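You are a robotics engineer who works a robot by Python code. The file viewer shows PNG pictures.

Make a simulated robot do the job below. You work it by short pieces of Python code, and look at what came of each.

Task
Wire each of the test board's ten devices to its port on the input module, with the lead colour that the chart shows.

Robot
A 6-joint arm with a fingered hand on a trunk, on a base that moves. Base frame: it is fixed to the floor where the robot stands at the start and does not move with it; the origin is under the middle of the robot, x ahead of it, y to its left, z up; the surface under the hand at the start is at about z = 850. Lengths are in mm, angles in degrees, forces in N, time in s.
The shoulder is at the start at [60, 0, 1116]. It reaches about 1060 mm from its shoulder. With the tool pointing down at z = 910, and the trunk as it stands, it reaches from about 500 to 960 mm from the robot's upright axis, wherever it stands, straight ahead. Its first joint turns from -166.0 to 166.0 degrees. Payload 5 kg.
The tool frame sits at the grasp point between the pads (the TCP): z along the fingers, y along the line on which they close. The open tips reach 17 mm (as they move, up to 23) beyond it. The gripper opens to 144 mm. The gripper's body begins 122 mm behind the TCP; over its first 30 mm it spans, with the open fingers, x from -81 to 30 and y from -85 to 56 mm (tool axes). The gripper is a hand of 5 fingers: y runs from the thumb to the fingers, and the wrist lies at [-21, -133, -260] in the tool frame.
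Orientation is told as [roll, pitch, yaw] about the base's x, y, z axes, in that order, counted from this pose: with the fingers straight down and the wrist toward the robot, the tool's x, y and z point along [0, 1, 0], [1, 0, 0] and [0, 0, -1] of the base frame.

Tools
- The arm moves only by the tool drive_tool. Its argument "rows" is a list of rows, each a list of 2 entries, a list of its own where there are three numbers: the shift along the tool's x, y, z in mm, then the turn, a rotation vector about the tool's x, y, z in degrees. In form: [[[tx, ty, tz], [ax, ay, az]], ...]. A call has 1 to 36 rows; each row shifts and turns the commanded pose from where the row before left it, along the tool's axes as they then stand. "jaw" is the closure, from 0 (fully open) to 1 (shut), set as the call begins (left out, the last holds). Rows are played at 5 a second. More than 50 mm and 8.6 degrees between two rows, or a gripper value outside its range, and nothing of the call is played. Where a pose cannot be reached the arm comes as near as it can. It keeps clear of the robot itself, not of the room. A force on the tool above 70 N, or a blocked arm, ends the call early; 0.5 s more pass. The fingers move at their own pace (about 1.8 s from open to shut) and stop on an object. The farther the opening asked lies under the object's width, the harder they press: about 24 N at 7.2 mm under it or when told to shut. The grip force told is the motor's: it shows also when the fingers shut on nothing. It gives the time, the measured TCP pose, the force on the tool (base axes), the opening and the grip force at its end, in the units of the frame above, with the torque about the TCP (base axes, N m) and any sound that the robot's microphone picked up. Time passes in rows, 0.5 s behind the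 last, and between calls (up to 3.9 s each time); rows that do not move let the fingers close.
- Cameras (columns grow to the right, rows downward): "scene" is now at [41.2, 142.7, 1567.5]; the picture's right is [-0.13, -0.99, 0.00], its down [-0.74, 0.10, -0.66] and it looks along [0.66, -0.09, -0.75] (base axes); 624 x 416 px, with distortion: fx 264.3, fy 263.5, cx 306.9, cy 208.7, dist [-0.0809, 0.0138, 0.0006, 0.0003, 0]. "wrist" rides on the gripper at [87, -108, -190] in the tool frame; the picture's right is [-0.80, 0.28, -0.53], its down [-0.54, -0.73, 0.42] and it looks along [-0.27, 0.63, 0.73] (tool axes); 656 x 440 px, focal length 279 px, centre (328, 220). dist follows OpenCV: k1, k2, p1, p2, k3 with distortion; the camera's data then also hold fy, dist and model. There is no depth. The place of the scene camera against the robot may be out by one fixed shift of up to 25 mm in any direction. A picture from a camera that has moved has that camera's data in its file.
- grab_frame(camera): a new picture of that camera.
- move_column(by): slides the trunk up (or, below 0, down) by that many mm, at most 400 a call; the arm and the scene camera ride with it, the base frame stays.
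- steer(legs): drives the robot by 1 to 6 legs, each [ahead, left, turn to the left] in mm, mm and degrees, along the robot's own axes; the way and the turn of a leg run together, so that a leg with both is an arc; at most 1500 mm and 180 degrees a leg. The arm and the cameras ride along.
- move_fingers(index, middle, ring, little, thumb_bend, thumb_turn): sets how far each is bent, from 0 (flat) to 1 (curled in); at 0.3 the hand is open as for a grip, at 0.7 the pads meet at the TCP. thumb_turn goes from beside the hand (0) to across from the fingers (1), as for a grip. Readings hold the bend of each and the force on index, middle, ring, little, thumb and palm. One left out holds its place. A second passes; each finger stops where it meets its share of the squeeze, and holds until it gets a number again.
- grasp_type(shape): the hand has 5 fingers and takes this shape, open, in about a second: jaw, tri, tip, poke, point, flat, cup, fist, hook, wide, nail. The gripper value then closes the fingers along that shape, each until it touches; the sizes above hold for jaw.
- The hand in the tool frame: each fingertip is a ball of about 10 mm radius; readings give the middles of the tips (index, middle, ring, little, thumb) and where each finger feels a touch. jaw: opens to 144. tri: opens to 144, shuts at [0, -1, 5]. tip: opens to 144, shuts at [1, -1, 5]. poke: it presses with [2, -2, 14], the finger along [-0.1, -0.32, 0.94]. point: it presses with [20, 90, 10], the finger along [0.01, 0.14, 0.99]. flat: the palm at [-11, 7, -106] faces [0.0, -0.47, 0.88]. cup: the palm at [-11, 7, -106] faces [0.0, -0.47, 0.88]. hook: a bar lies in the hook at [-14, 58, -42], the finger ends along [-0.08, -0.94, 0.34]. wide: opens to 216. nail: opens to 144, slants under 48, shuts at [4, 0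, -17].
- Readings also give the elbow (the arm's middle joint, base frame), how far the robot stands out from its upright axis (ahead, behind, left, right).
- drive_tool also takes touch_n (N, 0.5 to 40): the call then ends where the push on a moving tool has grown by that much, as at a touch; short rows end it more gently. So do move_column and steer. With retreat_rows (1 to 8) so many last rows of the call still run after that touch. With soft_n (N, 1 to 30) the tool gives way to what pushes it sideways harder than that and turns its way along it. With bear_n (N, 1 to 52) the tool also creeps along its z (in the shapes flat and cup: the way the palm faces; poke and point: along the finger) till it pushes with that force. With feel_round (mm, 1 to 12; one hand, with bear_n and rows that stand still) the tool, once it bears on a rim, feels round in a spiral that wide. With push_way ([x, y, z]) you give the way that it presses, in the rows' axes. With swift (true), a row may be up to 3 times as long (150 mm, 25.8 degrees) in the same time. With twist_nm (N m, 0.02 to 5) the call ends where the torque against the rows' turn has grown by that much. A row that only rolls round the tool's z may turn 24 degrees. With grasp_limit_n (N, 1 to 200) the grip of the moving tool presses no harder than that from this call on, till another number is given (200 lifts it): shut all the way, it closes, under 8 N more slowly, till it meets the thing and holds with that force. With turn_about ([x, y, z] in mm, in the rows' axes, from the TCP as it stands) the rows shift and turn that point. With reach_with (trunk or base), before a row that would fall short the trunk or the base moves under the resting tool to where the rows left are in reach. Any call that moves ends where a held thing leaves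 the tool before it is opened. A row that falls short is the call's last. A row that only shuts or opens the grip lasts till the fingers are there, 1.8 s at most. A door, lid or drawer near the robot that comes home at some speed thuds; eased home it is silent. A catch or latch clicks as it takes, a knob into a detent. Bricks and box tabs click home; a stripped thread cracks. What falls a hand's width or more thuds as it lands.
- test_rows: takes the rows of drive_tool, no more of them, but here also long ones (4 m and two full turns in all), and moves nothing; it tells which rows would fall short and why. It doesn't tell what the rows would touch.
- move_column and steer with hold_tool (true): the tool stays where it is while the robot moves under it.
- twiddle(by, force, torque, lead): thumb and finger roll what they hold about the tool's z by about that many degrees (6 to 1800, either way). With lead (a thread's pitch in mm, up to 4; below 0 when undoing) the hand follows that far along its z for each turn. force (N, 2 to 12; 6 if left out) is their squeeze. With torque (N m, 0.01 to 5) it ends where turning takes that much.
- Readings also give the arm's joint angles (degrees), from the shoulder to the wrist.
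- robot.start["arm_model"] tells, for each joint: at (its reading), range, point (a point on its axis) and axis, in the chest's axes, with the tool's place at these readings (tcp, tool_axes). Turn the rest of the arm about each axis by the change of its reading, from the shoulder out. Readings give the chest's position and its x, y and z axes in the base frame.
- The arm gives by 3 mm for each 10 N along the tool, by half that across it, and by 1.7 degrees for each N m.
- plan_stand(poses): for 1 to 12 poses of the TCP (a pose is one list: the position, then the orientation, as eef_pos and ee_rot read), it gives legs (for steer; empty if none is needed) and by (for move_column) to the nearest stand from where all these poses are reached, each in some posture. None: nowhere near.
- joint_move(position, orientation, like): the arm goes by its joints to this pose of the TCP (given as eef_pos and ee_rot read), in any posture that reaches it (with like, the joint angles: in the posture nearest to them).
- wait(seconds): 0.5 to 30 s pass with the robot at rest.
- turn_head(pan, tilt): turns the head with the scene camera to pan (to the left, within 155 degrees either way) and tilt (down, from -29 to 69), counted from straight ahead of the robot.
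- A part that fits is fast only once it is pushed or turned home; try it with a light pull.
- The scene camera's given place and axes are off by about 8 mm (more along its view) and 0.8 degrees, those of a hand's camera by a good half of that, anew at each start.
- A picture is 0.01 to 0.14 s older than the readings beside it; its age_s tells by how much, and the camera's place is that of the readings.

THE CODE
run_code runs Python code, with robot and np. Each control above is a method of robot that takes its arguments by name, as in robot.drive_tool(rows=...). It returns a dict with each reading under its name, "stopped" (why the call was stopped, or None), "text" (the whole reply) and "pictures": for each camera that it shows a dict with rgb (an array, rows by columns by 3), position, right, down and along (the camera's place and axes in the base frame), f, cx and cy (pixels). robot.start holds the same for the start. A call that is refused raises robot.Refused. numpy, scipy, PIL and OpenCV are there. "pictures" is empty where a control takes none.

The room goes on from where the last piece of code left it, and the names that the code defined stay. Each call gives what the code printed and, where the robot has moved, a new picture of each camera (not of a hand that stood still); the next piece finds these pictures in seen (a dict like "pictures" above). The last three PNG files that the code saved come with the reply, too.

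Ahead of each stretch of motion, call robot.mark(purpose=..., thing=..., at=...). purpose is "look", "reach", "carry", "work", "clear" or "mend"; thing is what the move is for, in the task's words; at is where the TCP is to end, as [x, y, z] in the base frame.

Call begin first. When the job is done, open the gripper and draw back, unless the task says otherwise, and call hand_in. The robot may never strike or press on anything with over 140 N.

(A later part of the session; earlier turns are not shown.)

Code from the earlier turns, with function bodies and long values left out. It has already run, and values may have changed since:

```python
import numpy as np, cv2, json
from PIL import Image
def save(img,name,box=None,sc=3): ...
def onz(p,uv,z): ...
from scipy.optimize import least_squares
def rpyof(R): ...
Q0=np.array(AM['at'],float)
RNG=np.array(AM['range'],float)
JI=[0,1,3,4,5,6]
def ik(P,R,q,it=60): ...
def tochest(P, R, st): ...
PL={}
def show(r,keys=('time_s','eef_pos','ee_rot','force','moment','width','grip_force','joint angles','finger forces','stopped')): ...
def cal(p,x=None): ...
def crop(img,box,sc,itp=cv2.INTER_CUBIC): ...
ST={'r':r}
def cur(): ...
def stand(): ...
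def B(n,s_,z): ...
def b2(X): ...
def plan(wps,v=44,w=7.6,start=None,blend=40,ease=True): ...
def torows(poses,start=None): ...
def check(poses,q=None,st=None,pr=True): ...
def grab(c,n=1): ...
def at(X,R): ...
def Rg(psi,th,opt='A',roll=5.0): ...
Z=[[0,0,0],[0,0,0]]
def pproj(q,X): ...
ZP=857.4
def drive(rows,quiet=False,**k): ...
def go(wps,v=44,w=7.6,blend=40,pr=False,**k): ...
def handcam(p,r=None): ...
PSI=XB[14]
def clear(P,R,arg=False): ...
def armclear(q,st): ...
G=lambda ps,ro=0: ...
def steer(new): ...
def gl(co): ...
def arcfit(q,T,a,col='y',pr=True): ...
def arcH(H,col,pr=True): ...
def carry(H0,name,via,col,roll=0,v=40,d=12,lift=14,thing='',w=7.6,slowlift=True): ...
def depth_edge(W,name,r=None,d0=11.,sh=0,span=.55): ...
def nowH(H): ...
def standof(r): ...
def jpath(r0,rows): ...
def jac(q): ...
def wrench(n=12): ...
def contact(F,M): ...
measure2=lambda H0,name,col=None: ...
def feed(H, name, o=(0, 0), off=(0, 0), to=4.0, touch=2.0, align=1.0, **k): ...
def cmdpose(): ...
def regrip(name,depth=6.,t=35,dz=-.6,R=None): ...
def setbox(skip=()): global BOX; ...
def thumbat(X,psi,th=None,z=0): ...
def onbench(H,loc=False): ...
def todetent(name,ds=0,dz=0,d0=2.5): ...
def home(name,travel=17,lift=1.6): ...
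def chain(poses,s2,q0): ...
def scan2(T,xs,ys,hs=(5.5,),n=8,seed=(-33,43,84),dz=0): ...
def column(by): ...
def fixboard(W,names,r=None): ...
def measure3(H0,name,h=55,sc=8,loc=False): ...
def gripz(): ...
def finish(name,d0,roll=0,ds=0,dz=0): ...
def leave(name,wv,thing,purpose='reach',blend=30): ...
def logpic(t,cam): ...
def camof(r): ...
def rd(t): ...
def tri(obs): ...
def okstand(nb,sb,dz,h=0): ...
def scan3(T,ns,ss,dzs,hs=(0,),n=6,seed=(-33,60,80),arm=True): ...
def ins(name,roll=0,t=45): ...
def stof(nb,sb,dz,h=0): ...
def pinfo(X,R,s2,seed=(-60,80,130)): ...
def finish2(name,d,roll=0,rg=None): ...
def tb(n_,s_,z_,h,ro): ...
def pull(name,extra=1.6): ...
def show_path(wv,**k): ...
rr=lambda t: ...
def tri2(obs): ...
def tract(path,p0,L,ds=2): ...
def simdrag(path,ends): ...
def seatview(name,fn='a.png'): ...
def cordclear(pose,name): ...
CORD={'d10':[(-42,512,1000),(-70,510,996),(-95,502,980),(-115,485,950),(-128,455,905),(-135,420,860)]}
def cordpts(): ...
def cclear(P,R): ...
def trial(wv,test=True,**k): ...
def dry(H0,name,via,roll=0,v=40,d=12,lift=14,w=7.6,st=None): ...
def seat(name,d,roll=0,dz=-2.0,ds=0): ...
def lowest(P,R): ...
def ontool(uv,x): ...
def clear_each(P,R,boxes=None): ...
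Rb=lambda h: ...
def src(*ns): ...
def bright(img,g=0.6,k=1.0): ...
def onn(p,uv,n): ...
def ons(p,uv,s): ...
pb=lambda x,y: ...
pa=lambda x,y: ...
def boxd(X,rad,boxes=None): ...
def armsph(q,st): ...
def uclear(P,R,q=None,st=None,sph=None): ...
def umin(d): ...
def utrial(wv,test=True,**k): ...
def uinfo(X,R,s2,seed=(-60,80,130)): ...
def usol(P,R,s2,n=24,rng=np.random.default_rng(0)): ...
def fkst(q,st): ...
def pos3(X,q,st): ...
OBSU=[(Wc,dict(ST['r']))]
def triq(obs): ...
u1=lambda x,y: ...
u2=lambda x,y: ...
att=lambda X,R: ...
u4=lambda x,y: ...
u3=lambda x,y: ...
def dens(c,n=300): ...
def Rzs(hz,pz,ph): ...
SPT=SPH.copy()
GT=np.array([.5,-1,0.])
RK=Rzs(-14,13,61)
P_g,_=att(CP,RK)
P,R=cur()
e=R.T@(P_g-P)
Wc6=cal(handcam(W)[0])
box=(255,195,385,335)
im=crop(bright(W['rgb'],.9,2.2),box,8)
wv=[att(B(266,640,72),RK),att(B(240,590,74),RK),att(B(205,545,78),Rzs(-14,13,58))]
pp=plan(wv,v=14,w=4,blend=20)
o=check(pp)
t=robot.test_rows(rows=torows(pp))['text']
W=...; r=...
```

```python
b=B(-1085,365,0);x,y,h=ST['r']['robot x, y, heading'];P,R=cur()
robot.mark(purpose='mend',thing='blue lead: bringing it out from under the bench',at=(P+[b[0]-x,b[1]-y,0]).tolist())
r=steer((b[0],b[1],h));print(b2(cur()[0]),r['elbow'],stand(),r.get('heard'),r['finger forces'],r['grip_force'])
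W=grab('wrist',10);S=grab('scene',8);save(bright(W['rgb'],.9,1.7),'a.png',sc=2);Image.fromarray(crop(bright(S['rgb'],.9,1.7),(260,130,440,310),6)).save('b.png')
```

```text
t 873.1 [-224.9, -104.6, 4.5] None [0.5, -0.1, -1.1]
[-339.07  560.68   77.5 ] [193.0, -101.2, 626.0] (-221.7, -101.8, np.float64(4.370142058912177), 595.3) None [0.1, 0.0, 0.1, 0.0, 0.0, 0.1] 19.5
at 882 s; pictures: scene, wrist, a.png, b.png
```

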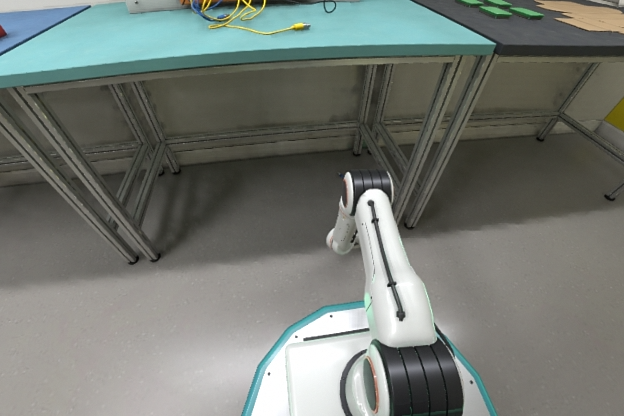

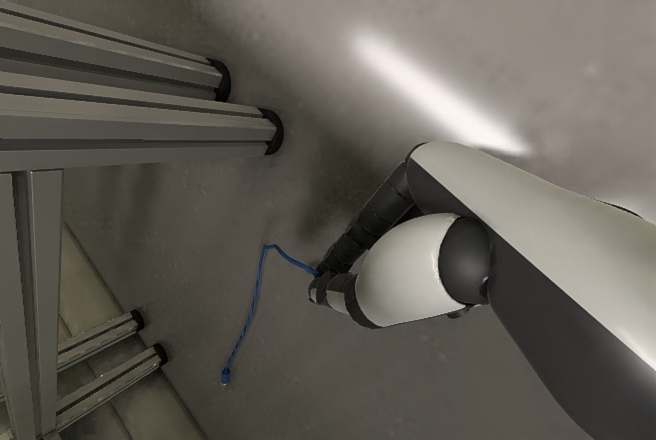

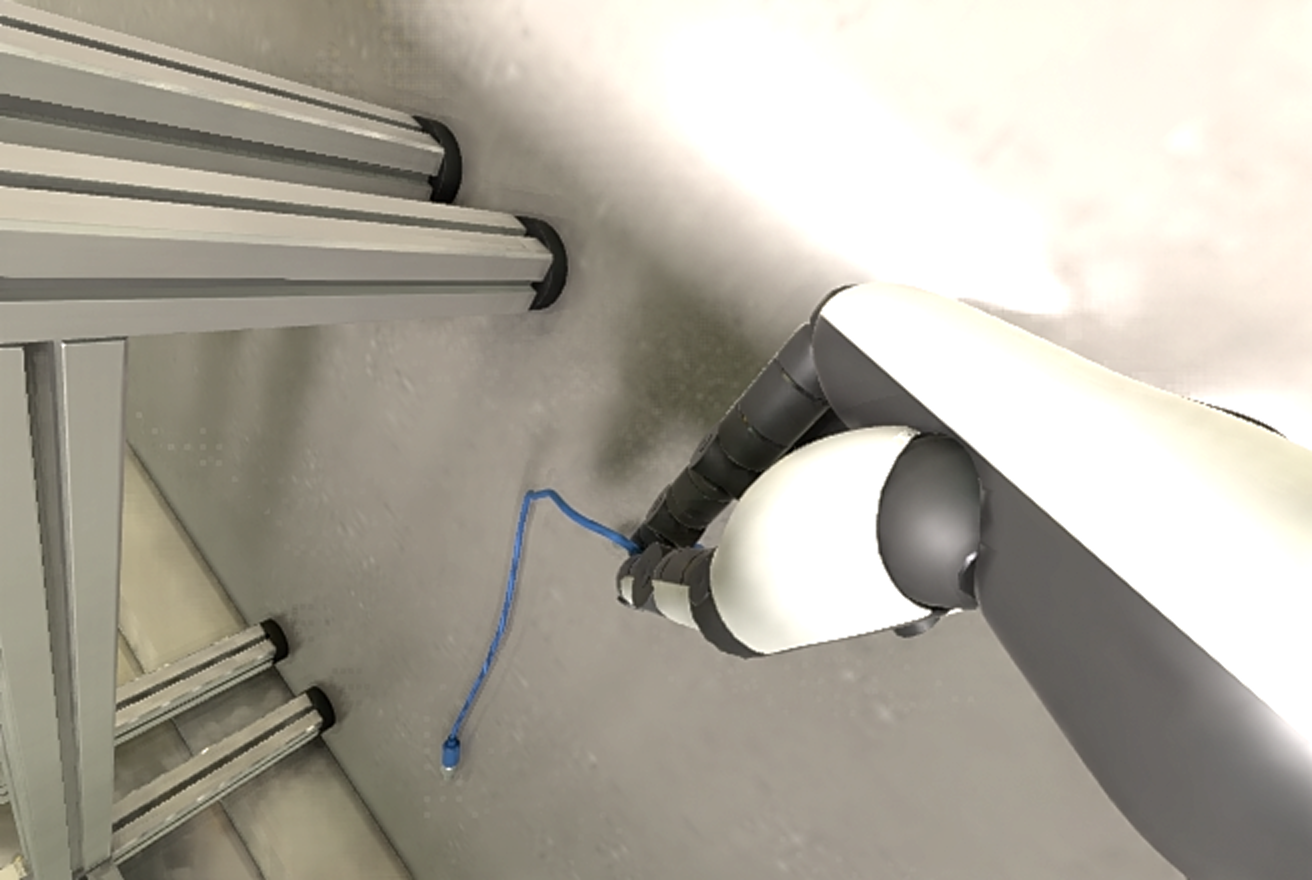

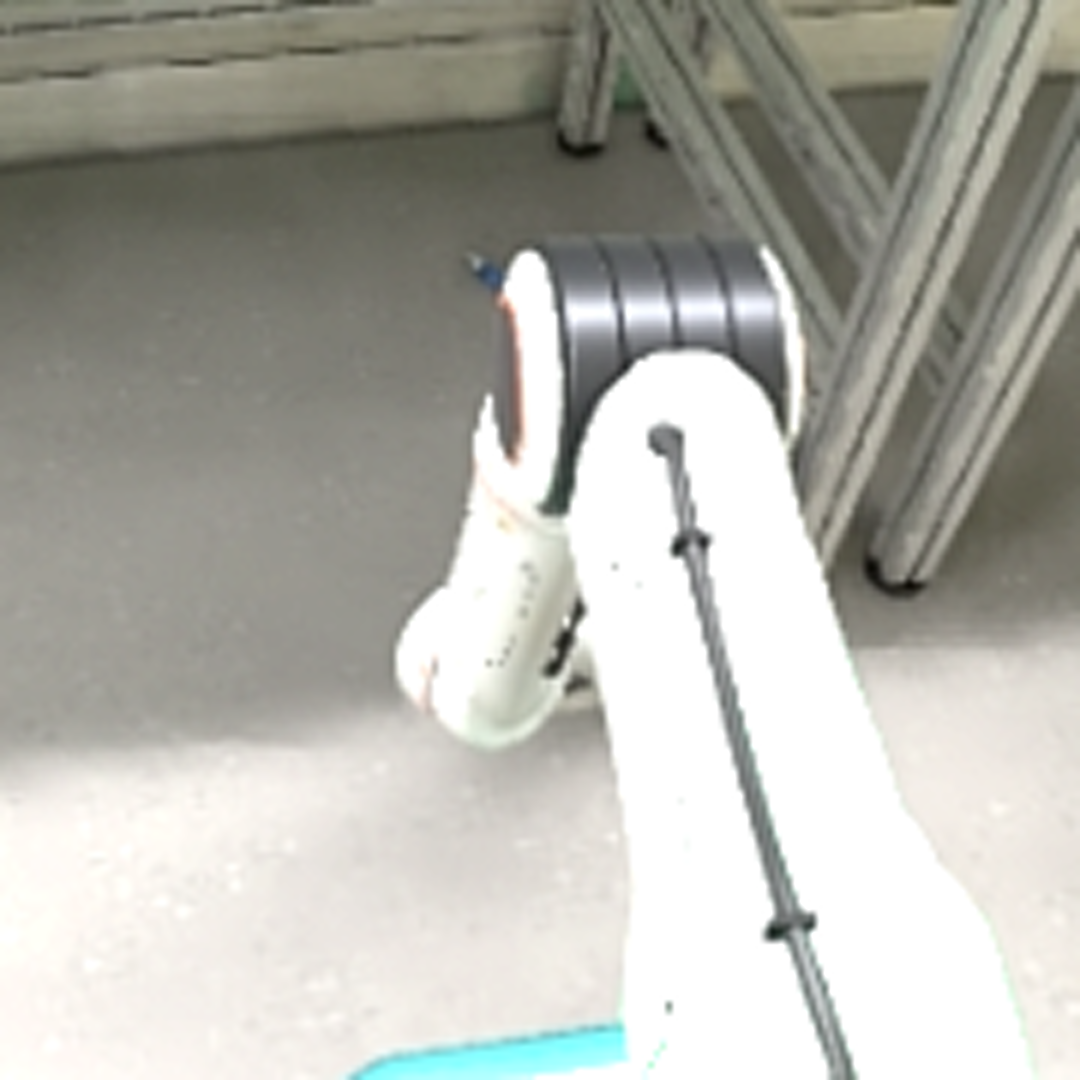

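```python
Wc=cal(handcam(W)[0]);pts=[onz(Wc,(x/2,y/2),z) for x,y,z in((450,775,5),(452,740,7),(490,650,2),(515,570,2),(530,497,2))]
print([np.round(b2(p)).tolist() for p in pts]);L=sum(np.linalg.norm(a-b) for a,b in zip(pts[:-1],pts[1:]));print(L,np.linalg.norm(pts[-1]-cur()[0]))
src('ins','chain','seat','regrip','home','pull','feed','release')
print({k:(np.round(b2(v[0])).tolist(),round(v[1])) for k,v in PL.items()});print(CORD)
```

```text
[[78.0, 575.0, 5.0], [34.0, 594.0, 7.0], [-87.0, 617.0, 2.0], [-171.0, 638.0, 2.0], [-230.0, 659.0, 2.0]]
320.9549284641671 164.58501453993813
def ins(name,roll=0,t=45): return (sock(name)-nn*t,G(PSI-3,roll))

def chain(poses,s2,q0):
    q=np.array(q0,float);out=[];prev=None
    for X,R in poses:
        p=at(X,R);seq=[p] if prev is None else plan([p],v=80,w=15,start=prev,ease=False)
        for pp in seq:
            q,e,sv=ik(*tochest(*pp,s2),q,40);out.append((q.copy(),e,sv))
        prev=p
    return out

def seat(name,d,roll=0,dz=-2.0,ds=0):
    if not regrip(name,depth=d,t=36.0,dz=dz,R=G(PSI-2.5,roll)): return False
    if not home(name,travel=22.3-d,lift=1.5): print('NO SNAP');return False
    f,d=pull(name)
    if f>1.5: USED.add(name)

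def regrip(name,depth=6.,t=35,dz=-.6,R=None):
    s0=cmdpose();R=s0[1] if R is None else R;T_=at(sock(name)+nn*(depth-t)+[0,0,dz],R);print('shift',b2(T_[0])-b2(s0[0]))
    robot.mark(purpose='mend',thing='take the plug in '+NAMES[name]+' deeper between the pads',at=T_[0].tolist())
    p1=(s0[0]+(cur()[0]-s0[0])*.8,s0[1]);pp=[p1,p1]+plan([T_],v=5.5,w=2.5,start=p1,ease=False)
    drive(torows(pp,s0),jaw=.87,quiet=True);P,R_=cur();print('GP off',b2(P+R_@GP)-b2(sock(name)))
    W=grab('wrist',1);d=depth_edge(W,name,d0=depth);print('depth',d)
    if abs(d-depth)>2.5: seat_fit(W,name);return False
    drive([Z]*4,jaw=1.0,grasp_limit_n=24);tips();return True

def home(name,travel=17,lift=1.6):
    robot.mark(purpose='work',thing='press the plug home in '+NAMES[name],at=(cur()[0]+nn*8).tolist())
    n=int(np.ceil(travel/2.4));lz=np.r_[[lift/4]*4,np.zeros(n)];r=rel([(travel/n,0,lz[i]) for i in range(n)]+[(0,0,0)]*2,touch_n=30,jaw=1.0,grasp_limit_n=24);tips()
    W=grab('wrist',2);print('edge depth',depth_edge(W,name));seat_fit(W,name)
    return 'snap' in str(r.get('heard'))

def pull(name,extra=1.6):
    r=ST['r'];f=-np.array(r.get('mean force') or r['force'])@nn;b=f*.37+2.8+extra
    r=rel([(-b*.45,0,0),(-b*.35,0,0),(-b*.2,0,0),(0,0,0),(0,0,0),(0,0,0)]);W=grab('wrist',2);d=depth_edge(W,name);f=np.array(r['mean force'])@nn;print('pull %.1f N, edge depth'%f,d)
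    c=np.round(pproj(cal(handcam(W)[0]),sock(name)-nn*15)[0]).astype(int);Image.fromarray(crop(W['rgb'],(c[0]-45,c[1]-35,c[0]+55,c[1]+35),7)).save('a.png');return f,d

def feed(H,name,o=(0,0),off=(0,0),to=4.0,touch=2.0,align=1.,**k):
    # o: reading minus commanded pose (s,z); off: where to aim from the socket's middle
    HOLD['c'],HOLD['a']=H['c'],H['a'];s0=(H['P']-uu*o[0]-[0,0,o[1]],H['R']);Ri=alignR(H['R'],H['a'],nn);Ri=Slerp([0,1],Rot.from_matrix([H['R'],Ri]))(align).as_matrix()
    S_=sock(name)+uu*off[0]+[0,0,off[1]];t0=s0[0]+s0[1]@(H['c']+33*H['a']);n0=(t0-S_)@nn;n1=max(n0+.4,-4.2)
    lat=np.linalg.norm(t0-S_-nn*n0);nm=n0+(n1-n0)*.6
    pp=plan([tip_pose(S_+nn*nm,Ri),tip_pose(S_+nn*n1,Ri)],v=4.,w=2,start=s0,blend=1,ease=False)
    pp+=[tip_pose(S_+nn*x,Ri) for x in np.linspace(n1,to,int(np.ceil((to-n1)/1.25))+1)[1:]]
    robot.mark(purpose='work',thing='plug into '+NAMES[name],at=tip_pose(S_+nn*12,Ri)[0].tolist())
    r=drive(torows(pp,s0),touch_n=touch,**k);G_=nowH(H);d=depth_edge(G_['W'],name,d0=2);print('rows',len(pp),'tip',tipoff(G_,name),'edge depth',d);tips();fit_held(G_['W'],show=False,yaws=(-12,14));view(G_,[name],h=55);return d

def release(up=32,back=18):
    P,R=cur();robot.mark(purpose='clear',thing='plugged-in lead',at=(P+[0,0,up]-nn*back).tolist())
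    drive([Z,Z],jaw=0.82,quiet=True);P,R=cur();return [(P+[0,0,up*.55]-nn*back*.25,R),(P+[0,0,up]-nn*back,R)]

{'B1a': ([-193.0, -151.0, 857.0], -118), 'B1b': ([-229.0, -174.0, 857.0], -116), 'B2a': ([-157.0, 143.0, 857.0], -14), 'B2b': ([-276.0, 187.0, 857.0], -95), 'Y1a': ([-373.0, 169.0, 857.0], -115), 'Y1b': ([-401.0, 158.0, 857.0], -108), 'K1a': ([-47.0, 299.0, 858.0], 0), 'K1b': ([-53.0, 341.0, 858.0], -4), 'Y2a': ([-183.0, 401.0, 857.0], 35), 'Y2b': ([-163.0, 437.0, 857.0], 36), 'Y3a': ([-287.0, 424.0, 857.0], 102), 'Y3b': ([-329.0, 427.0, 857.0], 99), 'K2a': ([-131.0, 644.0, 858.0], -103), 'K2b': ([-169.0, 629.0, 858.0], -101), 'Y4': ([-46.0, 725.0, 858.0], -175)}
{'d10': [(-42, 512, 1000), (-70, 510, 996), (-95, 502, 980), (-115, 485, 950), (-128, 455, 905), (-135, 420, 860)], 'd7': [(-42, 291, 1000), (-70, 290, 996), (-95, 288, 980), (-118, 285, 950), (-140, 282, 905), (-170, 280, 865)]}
at 882 s; pictures: none, as the robot has not moved
```

```python
setbox()
pk=lambda n_,s_,h,ro=0:(B(n_,s_,ZP),G(PSI+h,ro))
T1=[pk(-195,660,-90),(B(-200,560,900),G(PSI-45,10)),(B(-200,380,900),G(PSI-3,22)),ins('p10',22)]
T2=[pk(-340,690,-90),(B(-200,520,1000),G(PSI-30,0)),ins('d9')]
T3=[pk(-303,310,-65),(B(-200,365,1000),G(PSI-20,0)),ins('d8')]
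for nb in(-660,-720,-780,-840):
  for sb in(380,480,560):
    for dz in(-184,):
        s2=stof(nb,sb,dz);out=[]
        for T in(T1,T2,T3):
            p,r_=tochest(*at(*T[0]),s2);q=Q0.copy();q[0]=-np.degrees(np.arctan2(p[1],p[0]));q[1]=35;q[3]=80;q[4:]=(-40,90,100)
            o=chain(T,s2,q);Q=np.array([a[0][JI] for a in o]);out.append('e%.2f sv%.2f mg%.0f q2>%.0f ac%.0f'%(max(a[1] for a in o),min(a[2] for a in o),min((RNG[JI,1]-Q).min(),(Q-RNG[JI,0]).min()),Q[:,1].min(),min(armclear(a[0],s2) for a in o)))
        print(nb,sb,dz,out)
```

```text
-660 380 -184 ['e0.00 sv0.33 mg11 q2>-23 ac13', 'e0.00 sv0.38 mg26 q2>-13 ac118', 'e0.00 sv0.37 mg13 q2>-10 ac118']
-660 480 -184 ['e0.00 sv0.34 mg16 q2>-18 ac13', 'e0.00 sv0.37 mg23 q2>-9 ac118', 'e0.00 sv0.34 mg9 q2>-1 ac118']
-660 560 -184 ['e0.00 sv0.34 mg22 q2>-10 ac13', 'e0.00 sv0.34 mg18 q2>-4 ac118', 'e0.00 sv0.29 mg8 q2>7 ac118']
-720 380 -184 ['e0.00 sv0.28 mg20 q2>-13 ac13', 'e0.00 sv0.35 mg32 q2>-3 ac118', 'e0.00 sv0.34 mg18 q2>-2 ac118']
-720 480 -184 ['e0.00 sv0.29 mg24 q2>-8 ac13', 'e0.00 sv0.33 mg25 q2>0 ac118', 'e0.00 sv0.30 mg15 q2>6 ac118']
-720 560 -184 ['e0.00 sv0.28 mg28 q2>-2 ac13', 'e0.00 sv0.30 mg20 q2>5 ac118', 'e0.00 sv0.25 mg15 q2>14 ac118']
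-780 380 -184 ['e0.00 sv0.20 mg29 q2>-3 ac13', 'e0.00 sv0.31 mg35 q2>7 ac118', 'e0.00 sv0.29 mg23 q2>7 ac118']
-780 480 -184 ['e0.00 sv0.21 mg27 q2>1 ac13', 'e0.00 sv0.28 mg28 q2>9 ac118', 'e0.00 sv0.25 mg22 q2>14 ac118']
-780 560 -184 ['e0.00 sv0.20 mg24 q2>6 ac13', 'e0.00 sv0.25 mg22 q2>14 ac118', 'e0.00 sv0.20 mg20 q2>22 ac118']
-840 380 -184 ['e0.00 sv0.07 mg7 q2>6 ac13', 'e0.00 sv0.25 mg39 q2>16 ac118', 'e0.00 sv0.23 mg30 q2>16 ac118']
-840 480 -184 ['e0.00 sv0.09 mg7 q2>9 ac13', 'e0.00 sv0.22 mg32 q2>19 ac118', 'e0.00 sv0.17 mg25 q2>23 ac118']
-840 560 -184 ['e0.00 sv0.07 mg1 q2>14 ac13', 'e0.00 sv0.16 mg27 q2>23 ac118', 'e0.00 sv0.04 mg9 q2>31 ac118']
at 882 s; pictures: none, as the robot has not moved
```

```python
st0=stand();sU=(st0[0],st0[1],st0[2],932.);sW=stof(-760,440,-184,st0[2]-PSI);dlW=np.array([sW[0]-sU[0],sW[1]-sU[1],0])
LAY=[((-235,650,1385),Rzs(-25,22,45)),((-232,640,1300),Rzs(-22,28,38)),((-230,540,1170),Rzs(-12,42,18)),((-245,440,1050),Rg(PSI+5,35,roll=0)),((-310,405,975),Rg(PSI+35,26,roll=-4)),((-355,460,915),Rg(PSI+65,22,roll=-8)),((-355,535,872),Rg(PSI+85,18,roll=-10))]
wv=[att(B(*X),R_) for X,R_ in LAY]
so=usol(*wv[0],sW,n=20);print([(np.round(q[JI]).astype(int).tolist(),round(float(sv),2)) for q,sv in so])
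qt=[q for q,sv in so if q[5]>0][0]
pp=plan(wv[1:],start=wv[0],v=30,blend=40);o=check(pp,q=qt,st=sW)
for p,x in zip(pp,o): print(np.round(b2(p[0])).astype(int),np.round(x[0][JI]).astype(int).tolist(),'sv%.2f'%x[2],int(clear(*p)),int(armclear(x[0],sW)),int(cclear(*p)),int(lowest(*p)))
```

```text
[([3, -5, 60, -76, 116, 120], 0.22)]
n 26 end q [46.0, -27.0, 147.0, 46.0, 58.0, -92.0] max err 0.3053 min sv 0.11 max dq 38.6 qmin [-24.0, -53.0, 65.0, -76.0, 35.0, -92.0] qmax [46.0, -7.0, 147.0, 46.0, 114.0, 123.0]
[-235  648 1368] [2, -7, 65, -75, 114, 121] sv0.24 326 361 404 476
[-234  645 1339] [2, -10, 71, -74, 110, 122] sv0.26 321 354 383 449
[-233  639 1311] [1, -12, 78, -73, 107, 123] sv0.29 315 349 364 423
[-232  627 1284] [0, -14, 83, -73, 105, 123] sv0.31 307 346 345 399
[-232  611 1261] [-3, -15, 88, -73, 103, 122] sv0.32 298 344 326 377
[-232  593 1238] [-5, -17, 92, -74, 102, 121] sv0.34 289 342 302 357
[-231  575 1215] [-8, -18, 96, -75, 101, 120] sv0.35 281 340 279 338
[-231  558 1191] [-11, -18, 100, -76, 100, 119] sv0.36 262 339 257 318
[-232  540 1169] [-13, -19, 104, -76, 98, 118] sv0.37 245 340 237 299
[-234  521 1146] [-15, -20, 108, -76, 96, 116] sv0.38 231 345 219 281
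[-236  503 1124] [-17, -22, 112, -75, 93, 115] sv0.39 221 352 205 262
[-239  484 1102] [-20, -23, 115, -75, 90, 113] sv0.39 214 345 192 244
[-242  466 1079] [-22, -24, 119, -74, 87, 112] sv0.39 205 326 180 226
[-246  448 1057] [-23, -25, 122, -73, 84, 109] sv0.38 201 306 170 209
[-257  435 1036] [-24, -27, 126, -72, 79, 106] sv0.36 203 289 166 192
[-272  427 1019] [-24, -31, 131, -69, 74, 102] sv0.33 208 274 167 178
[-287  418 1001] [-24, -35, 135, -67, 69, 97] sv0.30 215 259 167 164
[-302  411  984] [-23, -39, 139, -63, 64, 91] sv0.27 224 245 169 150
[-315  414  967] [-19, -43, 144, -57, 56, 82] sv0.22 228 231 171 136
[-326  427  952] [-11, -48, 147, -45, 46, 67] sv0.17 230 224 172 123
[-337  440  938] [0, -51, 147, -24, 37, 41] sv0.12 233 239 174 110
[-348  454  923] [13, -53, 147, 4, 35, 4] sv0.11 238 247 178 97
[-353  474  908] [26, -49, 147, 28, 41, -35] sv0.15 239 238 179 84
[-354  499  893] [37, -41, 147, 41, 48, -64] sv0.21 238 208 178 71
[-354  524  879] [44, -32, 147, 46, 55, -84] sv0.27 240 169 180 59
[-354  536  872] [46, -27, 147, 46, 58, -92] sv0.29 241 151 182 54
at 882 s; pictures: none, as the robot has not moved
```

```python
def laytest(LAY,sW,pr=True):
    wv=[att(B(*X),R_) for X,R_ in LAY];qt=ik(*tochest(*wv[0],sW),np.array([3,-5,0,60,-76,116,120.]))[0]
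    pp=plan(wv[1:],start=wv[0],v=30,blend=40);o=check(pp,q=qt,st=sW)
    if pr:
        for p,x in list(zip(pp,o))[::2]: print(np.round(b2(p[0])).astype(int),np.round(x[0][JI]).astype(int).tolist(),'sv%.2f'%x[2],int(clear(*p)),int(armclear(x[0],sW)),int(cclear(*p)),int(lowest(*p)))
    return qt
sW=stof(-800,440,-160,st0[2]-PSI)
LAY=[((-175,660,1385),Rzs(-25,22,45)),((-180,650,1300),Rzs(-22,28,38)),((-195,560,1180),Rzs(-18,42,22)),((-205,460,1060),Rg(PSI-15,30,roll=0)),((-255,420,985),Rg(PSI+10,18,roll=-4)),((-305,470,925),Rg(PSI+50,14,roll=-12)),((-310,560,872),Rg(PSI+80,14,roll=-12))]
qt=laytest(LAY,sW)
T1=[pk(-310,660,-90),(B(-230,560,900),G(PSI-45,10)),(B(-200,380,900),G(PSI-3,22)),ins('p10',22)]
T2=[pk(-170,680,-70),(B(-200,520,1000),G(PSI-30,0)),ins('d9')]
for T in(T1,T2,T3):
    p,r_=tochest(*at(*T[0]),sW);q=Q0.copy();q[0]=-np.degrees(np.arctan2(p[1],p[0]));q[1]=35;q[3]=80;q[4:]=(-40,90,100)
    o=chain(T,sW,q);Q=np.array([a[0][JI] for a in o]);print('e%.2f sv%.2f mg%.0f q2>%.0f ac%.0f'%(max(a[1] for a in o),min(a[2] for a in o),min((RNG[JI,1]-Q).min(),(Q-RNG[JI,0]).min()),Q[:,1].min(),min(armclear(a[0],sW) for a in o)),np.round(Q[0]),np.round(Q[-1]))
```

```text
n 27 end q [35.0, -15.0, 143.0, 66.0, 36.0, -92.0] max err 0.0527 min sv 0.06 max dq 78.9 qmin [-23.0, -30.0, 53.0, -77.0, 12.0, -92.0] qmax [35.0, 7.0, 147.0, 66.0, 111.0, 126.0]
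[-176  658 1368] [3, 7, 53, -73, 111, 123] sv0.20 286 309 377 476
[-180  649 1309] [2, 2, 68, -70, 103, 126] sv0.26 279 301 335 422
[-186  620 1258] [-1, -2, 78, -72, 100, 126] sv0.30 262 294 301 376
[-192  584 1211] [-6, -3, 86, -74, 100, 124] sv0.32 245 289 257 336
[-197  548 1164] [-10, -3, 92, -76, 101, 121] sv0.34 218 286 213 299
[-201  510 1119] [-15, -3, 96, -77, 100, 117] sv0.36 186 284 175 264
[-205  472 1073] [-19, -1, 100, -77, 100, 112] sv0.37 172 283 150 230
[-226  444 1029] [-22, -4, 108, -75, 93, 107] sv0.39 176 284 139 198
[-253  426  989] [-23, -8, 117, -72, 84, 101] sv0.42 188 264 139 168
[-273  439  964] [-21, -16, 129, -71, 68, 97] sv0.38 193 235 137 146
[-291  457  942] [-14, -25, 139, -69, 50, 90] sv0.27 197 209 140 124
[-305  484  918] [0, -30, 147, -55, 25, 72] sv0.13 199 184 144 101
[-307  528  891] [22, -25, 147, 55, 17, -56] sv0.10 200 160 147 75
[-309  561  872] [35, -15, 143, 66, 36, -92] sv0.21 207 138 156 55
e0.00 sv0.32 mg28 q2>3 ac71 [  9.  28.  93. -63. 117. 144.] [-13.  27.  83. -43.  69. 108.]
e0.00 sv0.25 mg46 q2>12 ac17 [  6.  42.  70. -72. 117. 126.] [-14.  27.  74. -70.  90.  97.]
e0.00 sv0.26 mg21 q2>15 ac118 [-31.  30.  90. -59. 125. 151.] [-21.  31.  68. -73.  98.  97.]
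at 882 s; pictures: none, as the robot has not moved
```

```python
SPC=SPT.copy();SPC[0]=[1,10,6,10];SPC[1]=[1,38,-20,12];SPC[2]=[3,58,-56,13]
def lowT(P,R): return ((P+SPC[:,:3]@R.T)[:,2]-SPC[:,3]).min()
for nb,sb in((-760,440),(-760,520)):
  sW=stof(nb,sb,-184,st0[2]-PSI)
  for X in((-320,500,880),(-280,600,880)):
    for hz,pz,ph in((-40,45,75),(-55,45,80),(-70,45,85),(-55,30,80),(-70,30,85),(-55,60,80),(-70,60,85),(-85,45,88)):
        Rk=Rzs(hz,pz,ph);P_t=att(B(*X),Rk)[0];q,e,sv=ik(*tochest(P_t,Rk,sW),np.array([-10,10,0,100,-70,110,140.]));xb=-Rk[:,0]
        print(nb,sb,X,hz,pz,ph,np.round(q[JI]).astype(int).tolist(),'e%.2f sv%.2f'%(e,sv),'B heading %.0f pitch %.0f'%(np.degrees(np.arctan2(xb[1],xb[0]))-PSI,np.degrees(np.arcsin(xb[2]))),'low',int(lowT(P_t,Rk)-X[2]))
```

```text
-760 440 (-320, 500, 880) -40 45 75 [-9, -14, 129, -36, 79, 172] e0.50 sv0.42 B heading 61 pitch -11 low -24
-760 440 (-320, 500, 880) -55 45 80 [-10, -12, 127, -34, 80, 172] e0.82 sv0.42 B heading 42 pitch -7 low -24
-760 440 (-320, 500, 880) -70 45 85 [-11, -11, 125, -32, 80, 172] e1.16 sv0.42 B heading 24 pitch -4 low -25
-760 440 (-320, 500, 880) -55 30 80 [-22, -17, 137, -48, 74, 172] e1.25 sv0.40 B heading 40 pitch -9 low -35
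-760 440 (-320, 500, 880) -70 30 85 [-24, -12, 134, -47, 77, 172] e1.56 sv0.43 B heading 23 pitch -4 low -35
-760 440 (-320, 500, 880) -55 60 80 [1, -5, 117, -25, 91, 172] e0.45 sv0.42 B heading 44 pitch -5 low -20
-760 440 (-320, 500, 880) -70 60 85 [2, -6, 118, -20, 88, 172] e0.78 sv0.42 B heading 24 pitch -2 low -20
-760 440 (-320, 500, 880) -85 45 88 [-13, -9, 124, -31, 80, 172] e1.49 sv0.43 B heading 6 pitch -1 low -25
-760 440 (-280, 600, 880) -40 45 75 [7, -7, 122, -35, 74, 172] e0.25 sv0.41 B heading 61 pitch -11 low -24
-760 440 (-280, 600, 880) -55 45 80 [6, -5, 119, -33, 76, 172] e0.56 sv0.42 B heading 42 pitch -7 low -24
-760 440 (-280, 600, 880) -70 45 85 [5, -3, 117, -31, 77, 172] e0.90 sv0.41 B heading 24 pitch -4 low -25
-760 440 (-280, 600, 880) -55 30 80 [-3, -11, 132, -46, 64, 172] e1.00 sv0.37 B heading 40 pitch -9 low -35
-760 440 (-280, 600, 880) -70 30 85 [-5, -7, 129, -46, 69, 172] e1.32 sv0.40 B heading 23 pitch -4 low -35
-760 440 (-280, 600, 880) -55 60 80 [14, 4, 108, -28, 92, 172] e0.22 sv0.40 B heading 44 pitch -5 low -20
-760 440 (-280, 600, 880) -70 60 85 [15, 4, 107, -23, 90, 172] e0.54 sv0.40 B heading 24 pitch -2 low -20
-760 440 (-280, 600, 880) -85 45 88 [4, -1, 116, -31, 78, 172] e1.22 sv0.41 B heading 6 pitch -1 low -25
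-760 520 (-320, 500, 880) -40 45 75 [-23, -12, 127, -36, 82, 172] e0.71 sv0.43 B heading 61 pitch -11 low -24
-760 520 (-320, 500, 880) -55 45 80 [-23, -10, 125, -34, 82, 172] e1.03 sv0.43 B heading 42 pitch -7 low -24
-760 520 (-320, 500, 880) -70 45 85 [-24, -9, 124, -32, 82, 172] e1.37 sv0.43 B heading 24 pitch -4 low -25
-760 520 (-320, 500, 880) -55 30 80 [-36, -12, 133, -48, 80, 172] e1.42 sv0.44 B heading 40 pitch -9 low -35
-760 520 (-320, 500, 880) -70 30 85 [-37, -8, 130, -46, 82, 172] e1.72 sv0.44 B heading 23 pitch -4 low -35
-760 520 (-320, 500, 880) -55 60 80 [-11, -5, 117, -23, 91, 172] e0.65 sv0.42 B heading 44 pitch -5 low -20
-760 520 (-320, 500, 880) -70 60 85 [-11, -6, 118, -19, 86, 172] e1.00 sv0.42 B heading 24 pitch -2 low -20
-760 520 (-320, 500, 880) -85 45 88 [-26, -7, 122, -31, 82, 172] e1.70 sv0.43 B heading 6 pitch -1 low -25
-760 520 (-280, 600, 880) -40 45 75 [-5, -8, 123, -36, 77, 172] e0.44 sv0.42 B heading 61 pitch -11 low -24
-760 520 (-280, 600, 880) -55 45 80 [-6, -6, 120, -34, 79, 172] e0.76 sv0.42 B heading 42 pitch -7 low -24
-760 520 (-280, 600, 880) -70 45 85 [-7, -4, 119, -32, 79, 172] e1.09 sv0.42 B heading 24 pitch -4 low -25
-760 520 (-280, 600, 880) -55 30 80 [-17, -11, 132, -48, 71, 172] e1.18 sv0.40 B heading 40 pitch -9 low -35
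-760 520 (-280, 600, 880) -70 30 85 [-18, -7, 128, -47, 75, 172] e1.49 sv0.42 B heading 23 pitch -4 low -35
-760 520 (-280, 600, 880) -55 60 80 [3, 1, 110, -26, 92, 172] e0.40 sv0.41 B heading 44 pitch -5 low -20
-760 520 (-280, 600, 880) -70 60 85 [4, 1, 111, -21, 88, 172] e0.73 sv0.41 B heading 24 pitch -2 low -20
-760 520 (-280, 600, 880) -85 45 88 [-8, -3, 117, -31, 79, 172] e1.42 sv0.42 B heading 6 pitch -1 low -25
at 882 s; pictures: none, as the robot has not moved
```

```python
sW=stof(-790,420,-184,st0[2]-PSI)
LAY=[((-345,660,1385),Rzs(-25,22,45)),((-345,640,1290),Rzs(-25,30,45)),((-345,560,1170),Rzs(-25,42,48)),((-330,520,1070),Rzs(-22,50,52)),((-270,520,970),Rzs(-20,58,60)),((-215,520,905),Rzs(-15,64,68)),((-200,500,874),Rzs(-15,66,70))]
qt=laytest(LAY,sW)
xb=-LAY[-1][1][:,0];print('B heading',np.degrees(np.arctan2(xb[1],xb[0]))-PSI,np.degrees(np.arcsin(xb[2])))
for h in(20,35,50,65,80,95):
    print(h,[pinfo(B(-190,420,ZP),G(PSI+h,ro),sW,seed=(-50,40,60) if h<55 else (20,40,-20)) for ro in(0,15)])
T1=[pk(-190,420,70,10),(B(-200,400,900),G(PSI+35,20)),(B(-200,380,900),G(PSI-3,22)),ins('p10',22)]
T2=[pk(-345,680,-90),(B(-200,520,1000),G(PSI-30,0)),ins('d9')]
for T,sd in((T1,(20,40,-20)),(T2,(-40,90,100)),(T3,(-40,90,100))):
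    p,r_=tochest(*at(*T[0]),sW);q=Q0.copy();q[0]=-np.degrees(np.arctan2(p[1],p[0]));q[1]=35;q[3]=80;q[4:]=sd
    o=chain(T,sW,q);Q=np.array([a[0][JI] for a in o]);print('e%.2f sv%.2f mg%.0f q2>%.0f ac%.0f'%(max(a[1] for a in o),min(a[2] for a in o),min((RNG[JI,1]-Q).min(),(Q-RNG[JI,0]).min()),Q[:,1].min(),min(armclear(a[0],sW) for a in o)),np.round(Q[0]),np.round(Q[-1]))
```

```text
n 21 end q [1.0, 18.0, 91.0, -41.0, 102.0, 146.0] max err 0.0 min sv 0.26 max dq 4.9 qmin [-5.0, -21.0, 73.0, -71.0, 102.0, 117.0] qmax [10.0, 18.0, 105.0, -41.0, 119.0, 146.0]
[-346  657 1368] [10, -18, 73, -70, 112, 117] sv0.26 425 467 470 477
[-346  644 1311] [8, -20, 82, -69, 111, 120] sv0.29 415 450 433 427
[-346  619 1258] [4, -21, 89, -70, 114, 123] sv0.31 400 433 392 382
[-346  587 1209] [0, -21, 94, -71, 118, 127] sv0.33 362 416 348 341
[-344  557 1159] [-4, -20, 99, -69, 119, 131] sv0.34 325 398 307 298
[-336  534 1105] [-5, -18, 103, -64, 116, 136] sv0.36 286 377 265 252
[-319  521 1051] [-5, -14, 105, -58, 111, 140] sv0.38 245 344 217 205
[-290  520 1000] [-2, -6, 104, -52, 106, 143] sv0.38 198 292 162 162
[-256  520  952] [0, 3, 100, -47, 103, 144] sv0.37 155 228 108 121
[-219  518  907] [2, 12, 94, -43, 103, 144] sv0.35 111 163 59 81
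[-201  500  874] [1, 18, 91, -41, 102, 146] sv0.34 95 128 27 50
B heading 93.3921393019011 -7.996472013571339
20 ['[-14, 0, 126, -69, 49, 116] e 0.000 sv 0.30 arm 121 hand 143', '[-5, 0, 122, -40, 44, 92] e 0.000 sv 0.28 arm 139 hand 140']
35 ['[-8, -3, 130, -63, 33, 104] e 0.000 sv 0.20 arm 121 hand 130', '[0, -1, 122, -25, 36, 66] e 0.000 sv 0.23 arm 139 hand 124']
50 ['[-1, -5, 131, -41, 17, 75] e 0.000 sv 0.11 arm 121 hand 118', '[5, 1, 121, -5, 34, 33] e 0.000 sv 0.22 arm 139 hand 110']
65 ['[6, -3, 129, 22, 15, -2] e 0.000 sv 0.10 arm 121 hand 108', '[9, 4, 117, 10, 38, 1] e 0.000 sv 0.25 arm 139 hand 100']
80 ['[12, 1, 125, 45, 29, -45] e 0.000 sv 0.18 arm 121 hand 102', '[12, 8, 112, 17, 47, -24] e 0.000 sv 0.31 arm 139 hand 95']
95 ['[16, 6, 119, 44, 44, -65] e 0.000 sv 0.28 arm 121 hand 95', '[13, 13, 106, 18, 57, -44] e 0.000 sv 0.37 arm 123 hand 86']
e0.00 sv0.22 mg27 q2>-4 ac71 [  9.   2. 120.  18.  33. -10.] [-12.  24.  84. -43.  71. 105.]
e0.00 sv0.29 mg31 q2>9 ac118 [ 14.  21.  99. -65. 115. 141.] [-13.  24.  75. -70.  91.  94.]
e0.00 sv0.27 mg24 q2>11 ac118 [-30.  25.  93. -60. 127. 148.] [-20.  27.  69. -73.  98.  95.]
at 882 s; pictures: none, as the robot has not moved
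```

```python
st0=stand();sU=(st0[0],st0[1],st0[2],932.);q0=np.array(ST['r']['joint angles']);P,R=cur()
print({k:int(v) for k,v in uclear(P+[0,0,337],R,q0,sU,sph=SPC).items()})
robot.mark(purpose='mend',thing='blue lead: lifting it back to the bench',at=(P+[0,0,337]).tolist())
r=column(932-st0[3]);print(r.get('heard'),r['grip_force'])
W=grab('wrist',6);S=grab('scene',6);save(bright(W['rgb'],.9,1.5),'a.png',sc=2)
```

```text
{'top': 176, 'rbar': 566, 'rleg': 561, 'fleg': 126, 'sbar': 172, 'wall': 611, 'floor': 360, 'a_top': 92, 'a_rbar': 719, 'a_rleg': 716, 'a_fleg': 240, 'a_sbar': 342, 'a_wall': 744, 'a_floor': 472}
t 887.2 chest [-221.6, -100.8, 929.5] None [-0.2, -0.2, -0.1] [542.3, -226.7, 413.1]
None 20.2
at 889 s; pictures: scene, wrist, a.png
```

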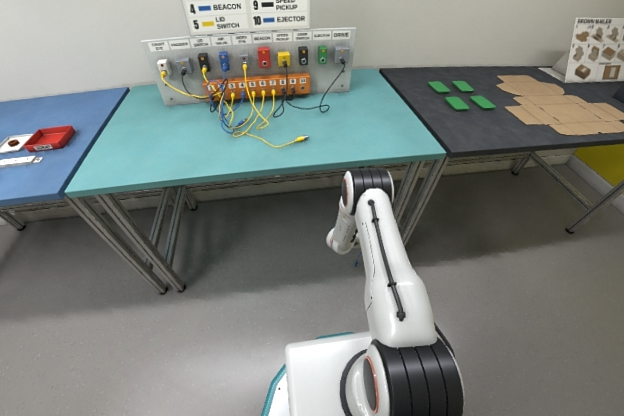

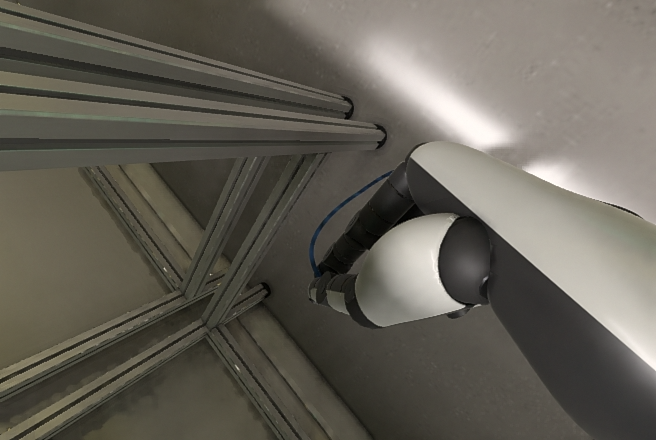

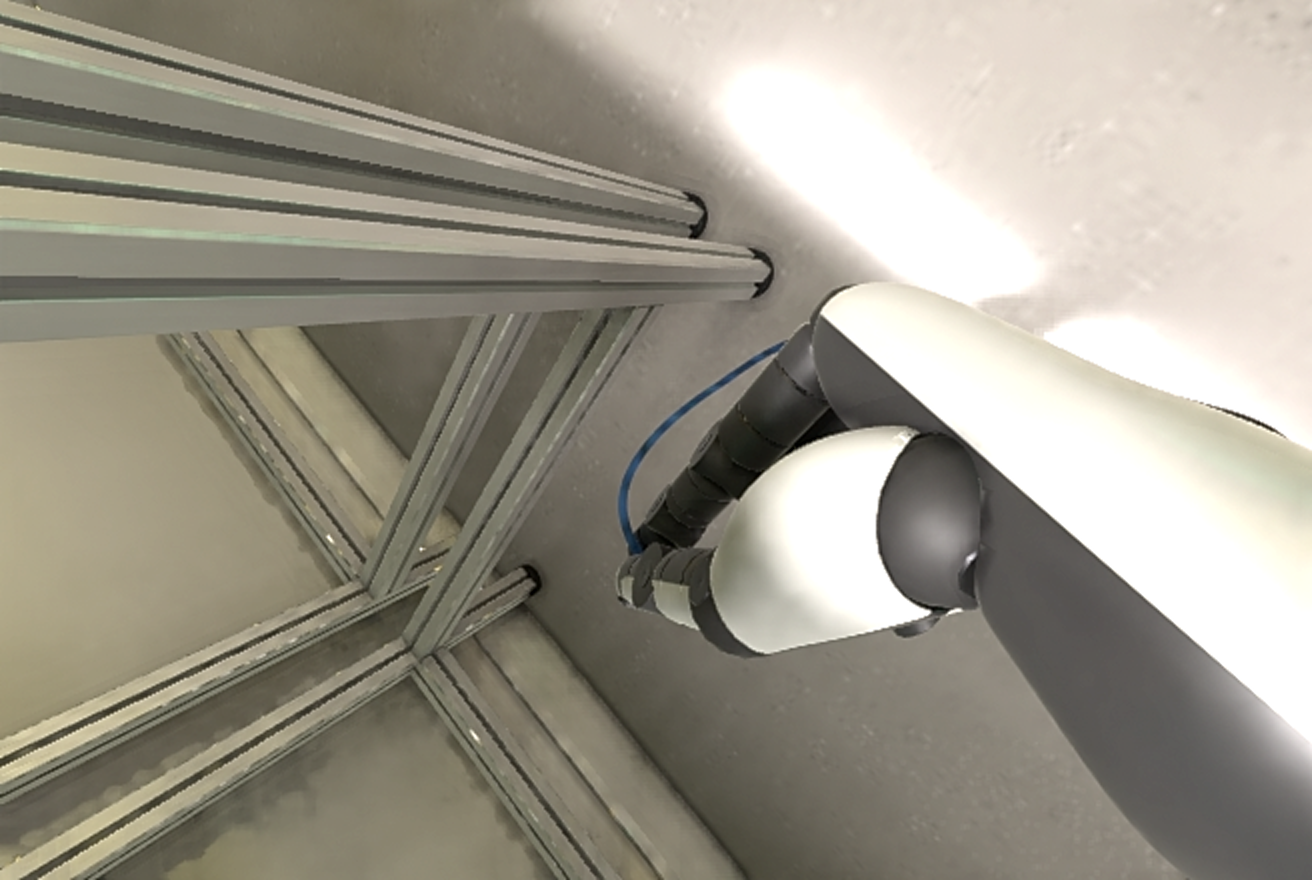

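```python
Image.fromarray(crop(bright(S['rgb'],.9,1.7),(310,210,400,290),12)).save('a.png')
Sc=cal(S);print([np.round(onn(Sc,(355.5,264),n_)) for n_ in(-300,-330,-360)])
sU=stand();q0=np.array(ST['r']['joint angles']);dlW=np.array([sW[0]-sU[0],sW[1]-sU[1],0])
PT,RT=att(B(-345,655,1385),Rzs(-25,22,45));PT=PT-dlW;qT=ik(*tochest(PT,RT,sU),qt)[0];print(np.round(qT),b2(PT))
def pos3(X,q,st,g=GT):
    def f(x):
        qq=q.copy();qq[[0,1,3]]=x;P_t,R_t=fkst(qq,st);return P_t+R_t@g-X
    o_=least_squares(f,q[[0,1,3]]);qq=q.copy();qq[[0,1,3]]=o_.x;return qq
q1=pos3(B(-530,575,700),np.array([10,15,0,120,-25,28,128.]),sU);print(np.round(q1))
for t in np.linspace(0,1,7):
    q=q0+(q1-q0)*t;Pw,Rw=fkst(q,sU);print(np.round(b2(Pw)),umin(uclear(Pw,Rw,q,sU,sph=SPC)),np.round(Rw[:,0],2))
path=plan([(B(-535,590,1100),R),(PT+RT@GT,R)],start=(B(-530,575,700),R),blend=120,v=40);qs=[];q=q1.copy()
for i,(X,_) in enumerate(path):
    t=(i+1)/len(path);q[4:]=q1[4:]+(qT[4:]-q1[4:])*t**.85;q=pos3(X,q,sU);qs.append(q.copy())
ppL=[fkst(q,sU) for q in qs]
for q,p in list(zip(qs,ppL))[::2]: print(np.round(q[JI]).astype(int).tolist(),np.round(b2(p[0])),umin(uclear(*p,q,sU,sph=SPC)),np.round(p[1][:,0],2))
```

```text
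[array([-300.,  642., -101.]), array([-330.,  625.,  -43.]), array([-360.,  608.,   16.])]
[ 10. -17.   0.  70. -71. 113. 116.] [-643.04  598.42 1384.02]
[ 22.  15.   0. 126. -25.  28. 128.]
[-338.  559.  416.] a_top92 [-0.02 -0.86  0.52]
[-317.  545.  472.] a_top68 [ 0.11 -0.89  0.44]
[-320.  535.  527.] top45 [ 0.25 -0.89  0.39]
[-346.  532.  578.] top-3 [ 0.38 -0.86  0.35]
[-392.  537.  624.] top14 [ 0.49 -0.81  0.32]
[-455.  551.  663.] top22 [ 0.58 -0.75  0.31]
[-531.  575.  699.] top72 [ 0.65 -0.7   0.3 ]
[20, 13, 124, -29, 35, 127] [-531.  576.  721.] top65 [ 0.67 -0.68  0.29]
[18, 5, 122, -35, 46, 125] [-532.  579.  799.] top64 [ 0.67 -0.66  0.35]
[16, -2, 120, -40, 55, 124] [-533.  582.  877.] top72 [ 0.64 -0.64  0.42]
[15, -8, 115, -45, 64, 123] [-534.  585.  955.] top123 [ 0.6  -0.63  0.49]
[13, -11, 110, -49, 73, 122] [-537.  588. 1033.] top188 [ 0.54 -0.64  0.55]
[12, -14, 103, -54, 81, 120] [-549.  590. 1110.] top262 [ 0.46 -0.65  0.6 ]
[11, -17, 97, -58, 90, 119] [-568.  593. 1185.] top340 [ 0.37 -0.67  0.65]
[10, -19, 89, -63, 98, 118] [-596.  595. 1258.] top418 [ 0.26 -0.7   0.67]
[10, -19, 80, -67, 105, 117] [-623.  597. 1331.] top495 [ 0.13 -0.72  0.68]
[10, -17, 70, -71, 113, 116] [-643.  598. 1384.] a_top502 [ 0.01 -0.76  0.66]
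at 889 s; pictures: a.png
```

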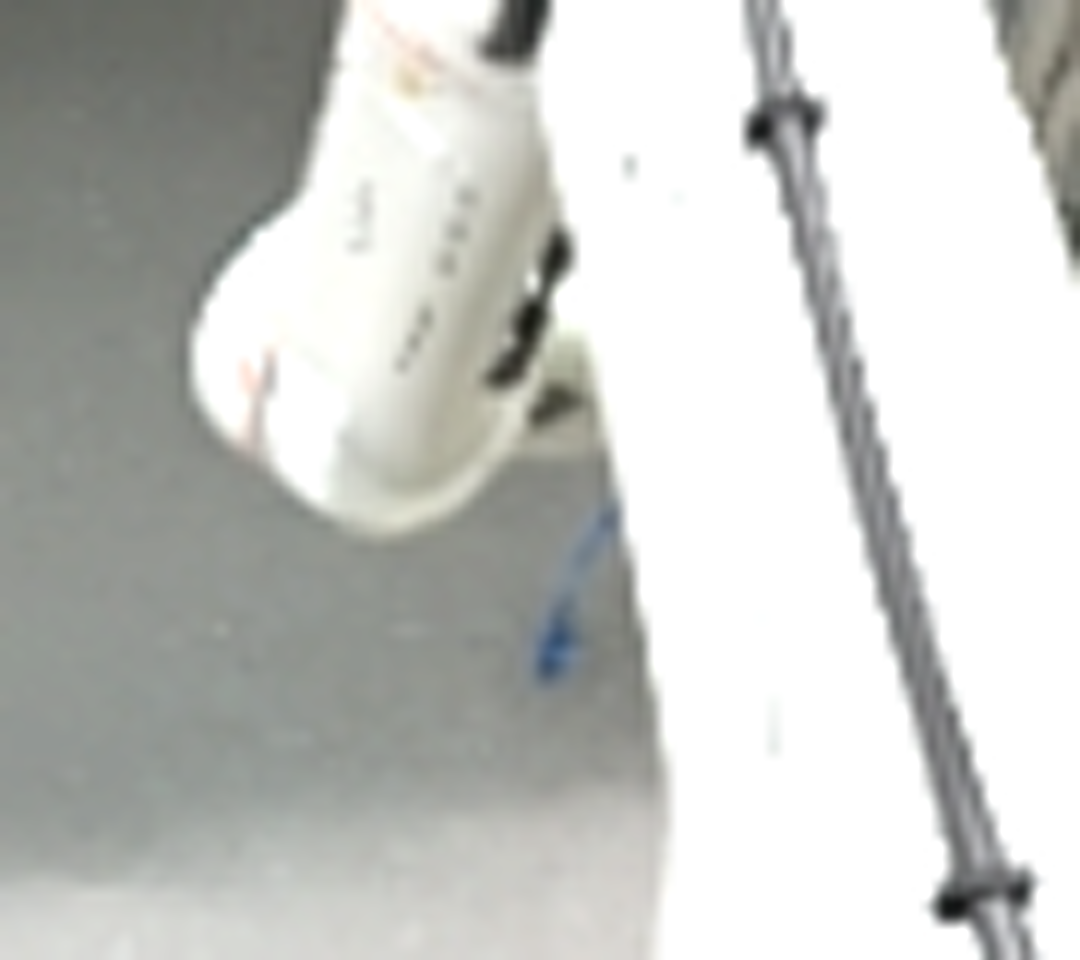

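```python
for X,wr in(((-560,575,520),(-25,22,128)),((-580,575,480),(-25,22,128)),((-560,575,450),(-10,20,128))):
    q1=pos3(B(*X),np.array([10,15,0,120,*wr],float),sU);print(np.round(q1))
    print([(np.round(b2(fkst(q,sU)[0])).astype(int).tolist(),umin(uclear(*fkst(q,sU),q,sU,sph=SPC))) for q in [q0+(q1-q0)*t for t in np.linspace(0,1,7)]])
```

```text
[ 24.  41.   0. 117. -25.  22. 128.]
[([-338, 559, 416], 'a_top92'), ([-337, 548, 431], 'a_top85'), ([-353, 539, 446], 'a_top82'), ([-385, 535, 462], 'a_top81'), ([-433, 540, 478], 'top74'), ([-492, 553, 497], 'top67'), ([-561, 575, 519], 'top79')]
[ 25.  46.   0. 115. -25.  22. 128.]
[([-338, 559, 416], 'a_top92'), ([-342, 549, 422], 'a_top90'), ([-362, 541, 428], 'a_top87'), ([-398, 538, 436], 'a_top93'), ([-449, 541, 446], 'a_top98'), ([-511, 554, 460], 'top101'), ([-581, 575, 479], 'top108')]
[ 25.  52.   0. 111. -10.  20. 128.]
[([-338, 559, 416], 'a_top92'), ([-347, 557, 415], 'a_top93'), ([-367, 555, 416], 'a_top89'), ([-400, 554, 419], 'a_top95'), ([-444, 557, 425], 'a_top100'), ([-498, 564, 435], 'a_top111'), ([-561, 575, 449], 'a_top122')]
at 889 s; pictures: none, as the robot has not moved
```

```python
q1=pos3(B(-570,575,470),np.array([10,15,0,120,-18,23,128.]),sU);P1,R1=fkst(q1,sU)
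robot.mark(purpose='mend',thing='blue lead: lifting it back to the bench',at=PT.tolist())
r=robot.joint_move(position=P1.tolist(),orientation=[float(x) for x in rpyof(R1)],like=[float(x) for x in q1]);ST['r']=r
show(r);print(r.get('heard'),b2(cur()[0]))
W=grab('wrist',3);S=grab('scene',3)
```

```text
Traceback (most recent call last):
  File "code341", line 3, in <module>
    r=robot.joint_move(position=P1.tolist(),orientation=[float(x) for x in rpyof(R1)],like=[float(x) for x in q1]);ST['r']=r
Refused: it found no way there; nothing moved
at 889 s; pictures: scene, wrist
```

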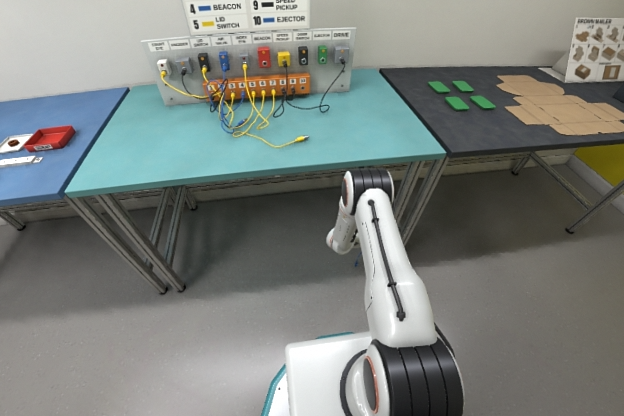

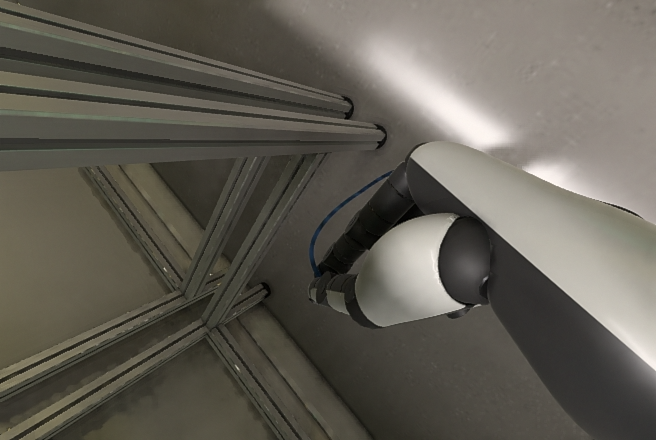

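```python
def jrows(qs,st):
    pp=[fkst(q,st) for q in qs];P,R=cur();P0,R0=fkst(np.array(ST['r']['joint angles']),st);dP=P-P0
    return [(p+dP*(1-(i+1)/len(pp)),R_) for i,(p,R_) in enumerate(pp)]
pp=jrows([q0+(q1-q0)*t for t in np.linspace(0,1,11)[1:]],sU);t=robot.test_rows(rows=torows(pp));print(t['text'][:900]);print({k:v for k,v in t.items() if k not in('text','pictures')})
print(np.round(q1),[np.round(b2(x)) for x in [B(*a) for a in armsph(q1,sU)[0]]])
```

```text
every row is in reach
fingertips at the last pose, as now bent (base frame): [[310.0, -268.0, 461.0], [267.0, -278.0, 540.0], [251.0, -262.0, 550.0], [239.0, -250.0, 556.0], [319.0, -259.0, 470.0]]
{'stopped': None, 'every row is in reach': '', 'fingertips at the last pose, as now bent (base frame)': [[310.0, -268.0, 461.0], [267.0, -278.0, 540.0], [251.0, -262.0, 550.0], [239.0, -250.0, 556.0], [319.0, -259.0, 470.0]]}
[ 25.  49.   0. 113. -18.  23. 128.] [array([-695.,  526., 1023.]), array([-670.,  538.,  944.]), array([-646.,  550.,  865.]), array([-625.,  560.,  799.]), array([-613.,  566.,  759.]), array([-616.,  570.,  690.]), array([-615.,  568.,  724.]), array([-766.,  492., 1135.]), array([-897.,  428., 1032.]), array([-1028.,   365.,   930.])]
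at 889 s; pictures: scene, wrist
```

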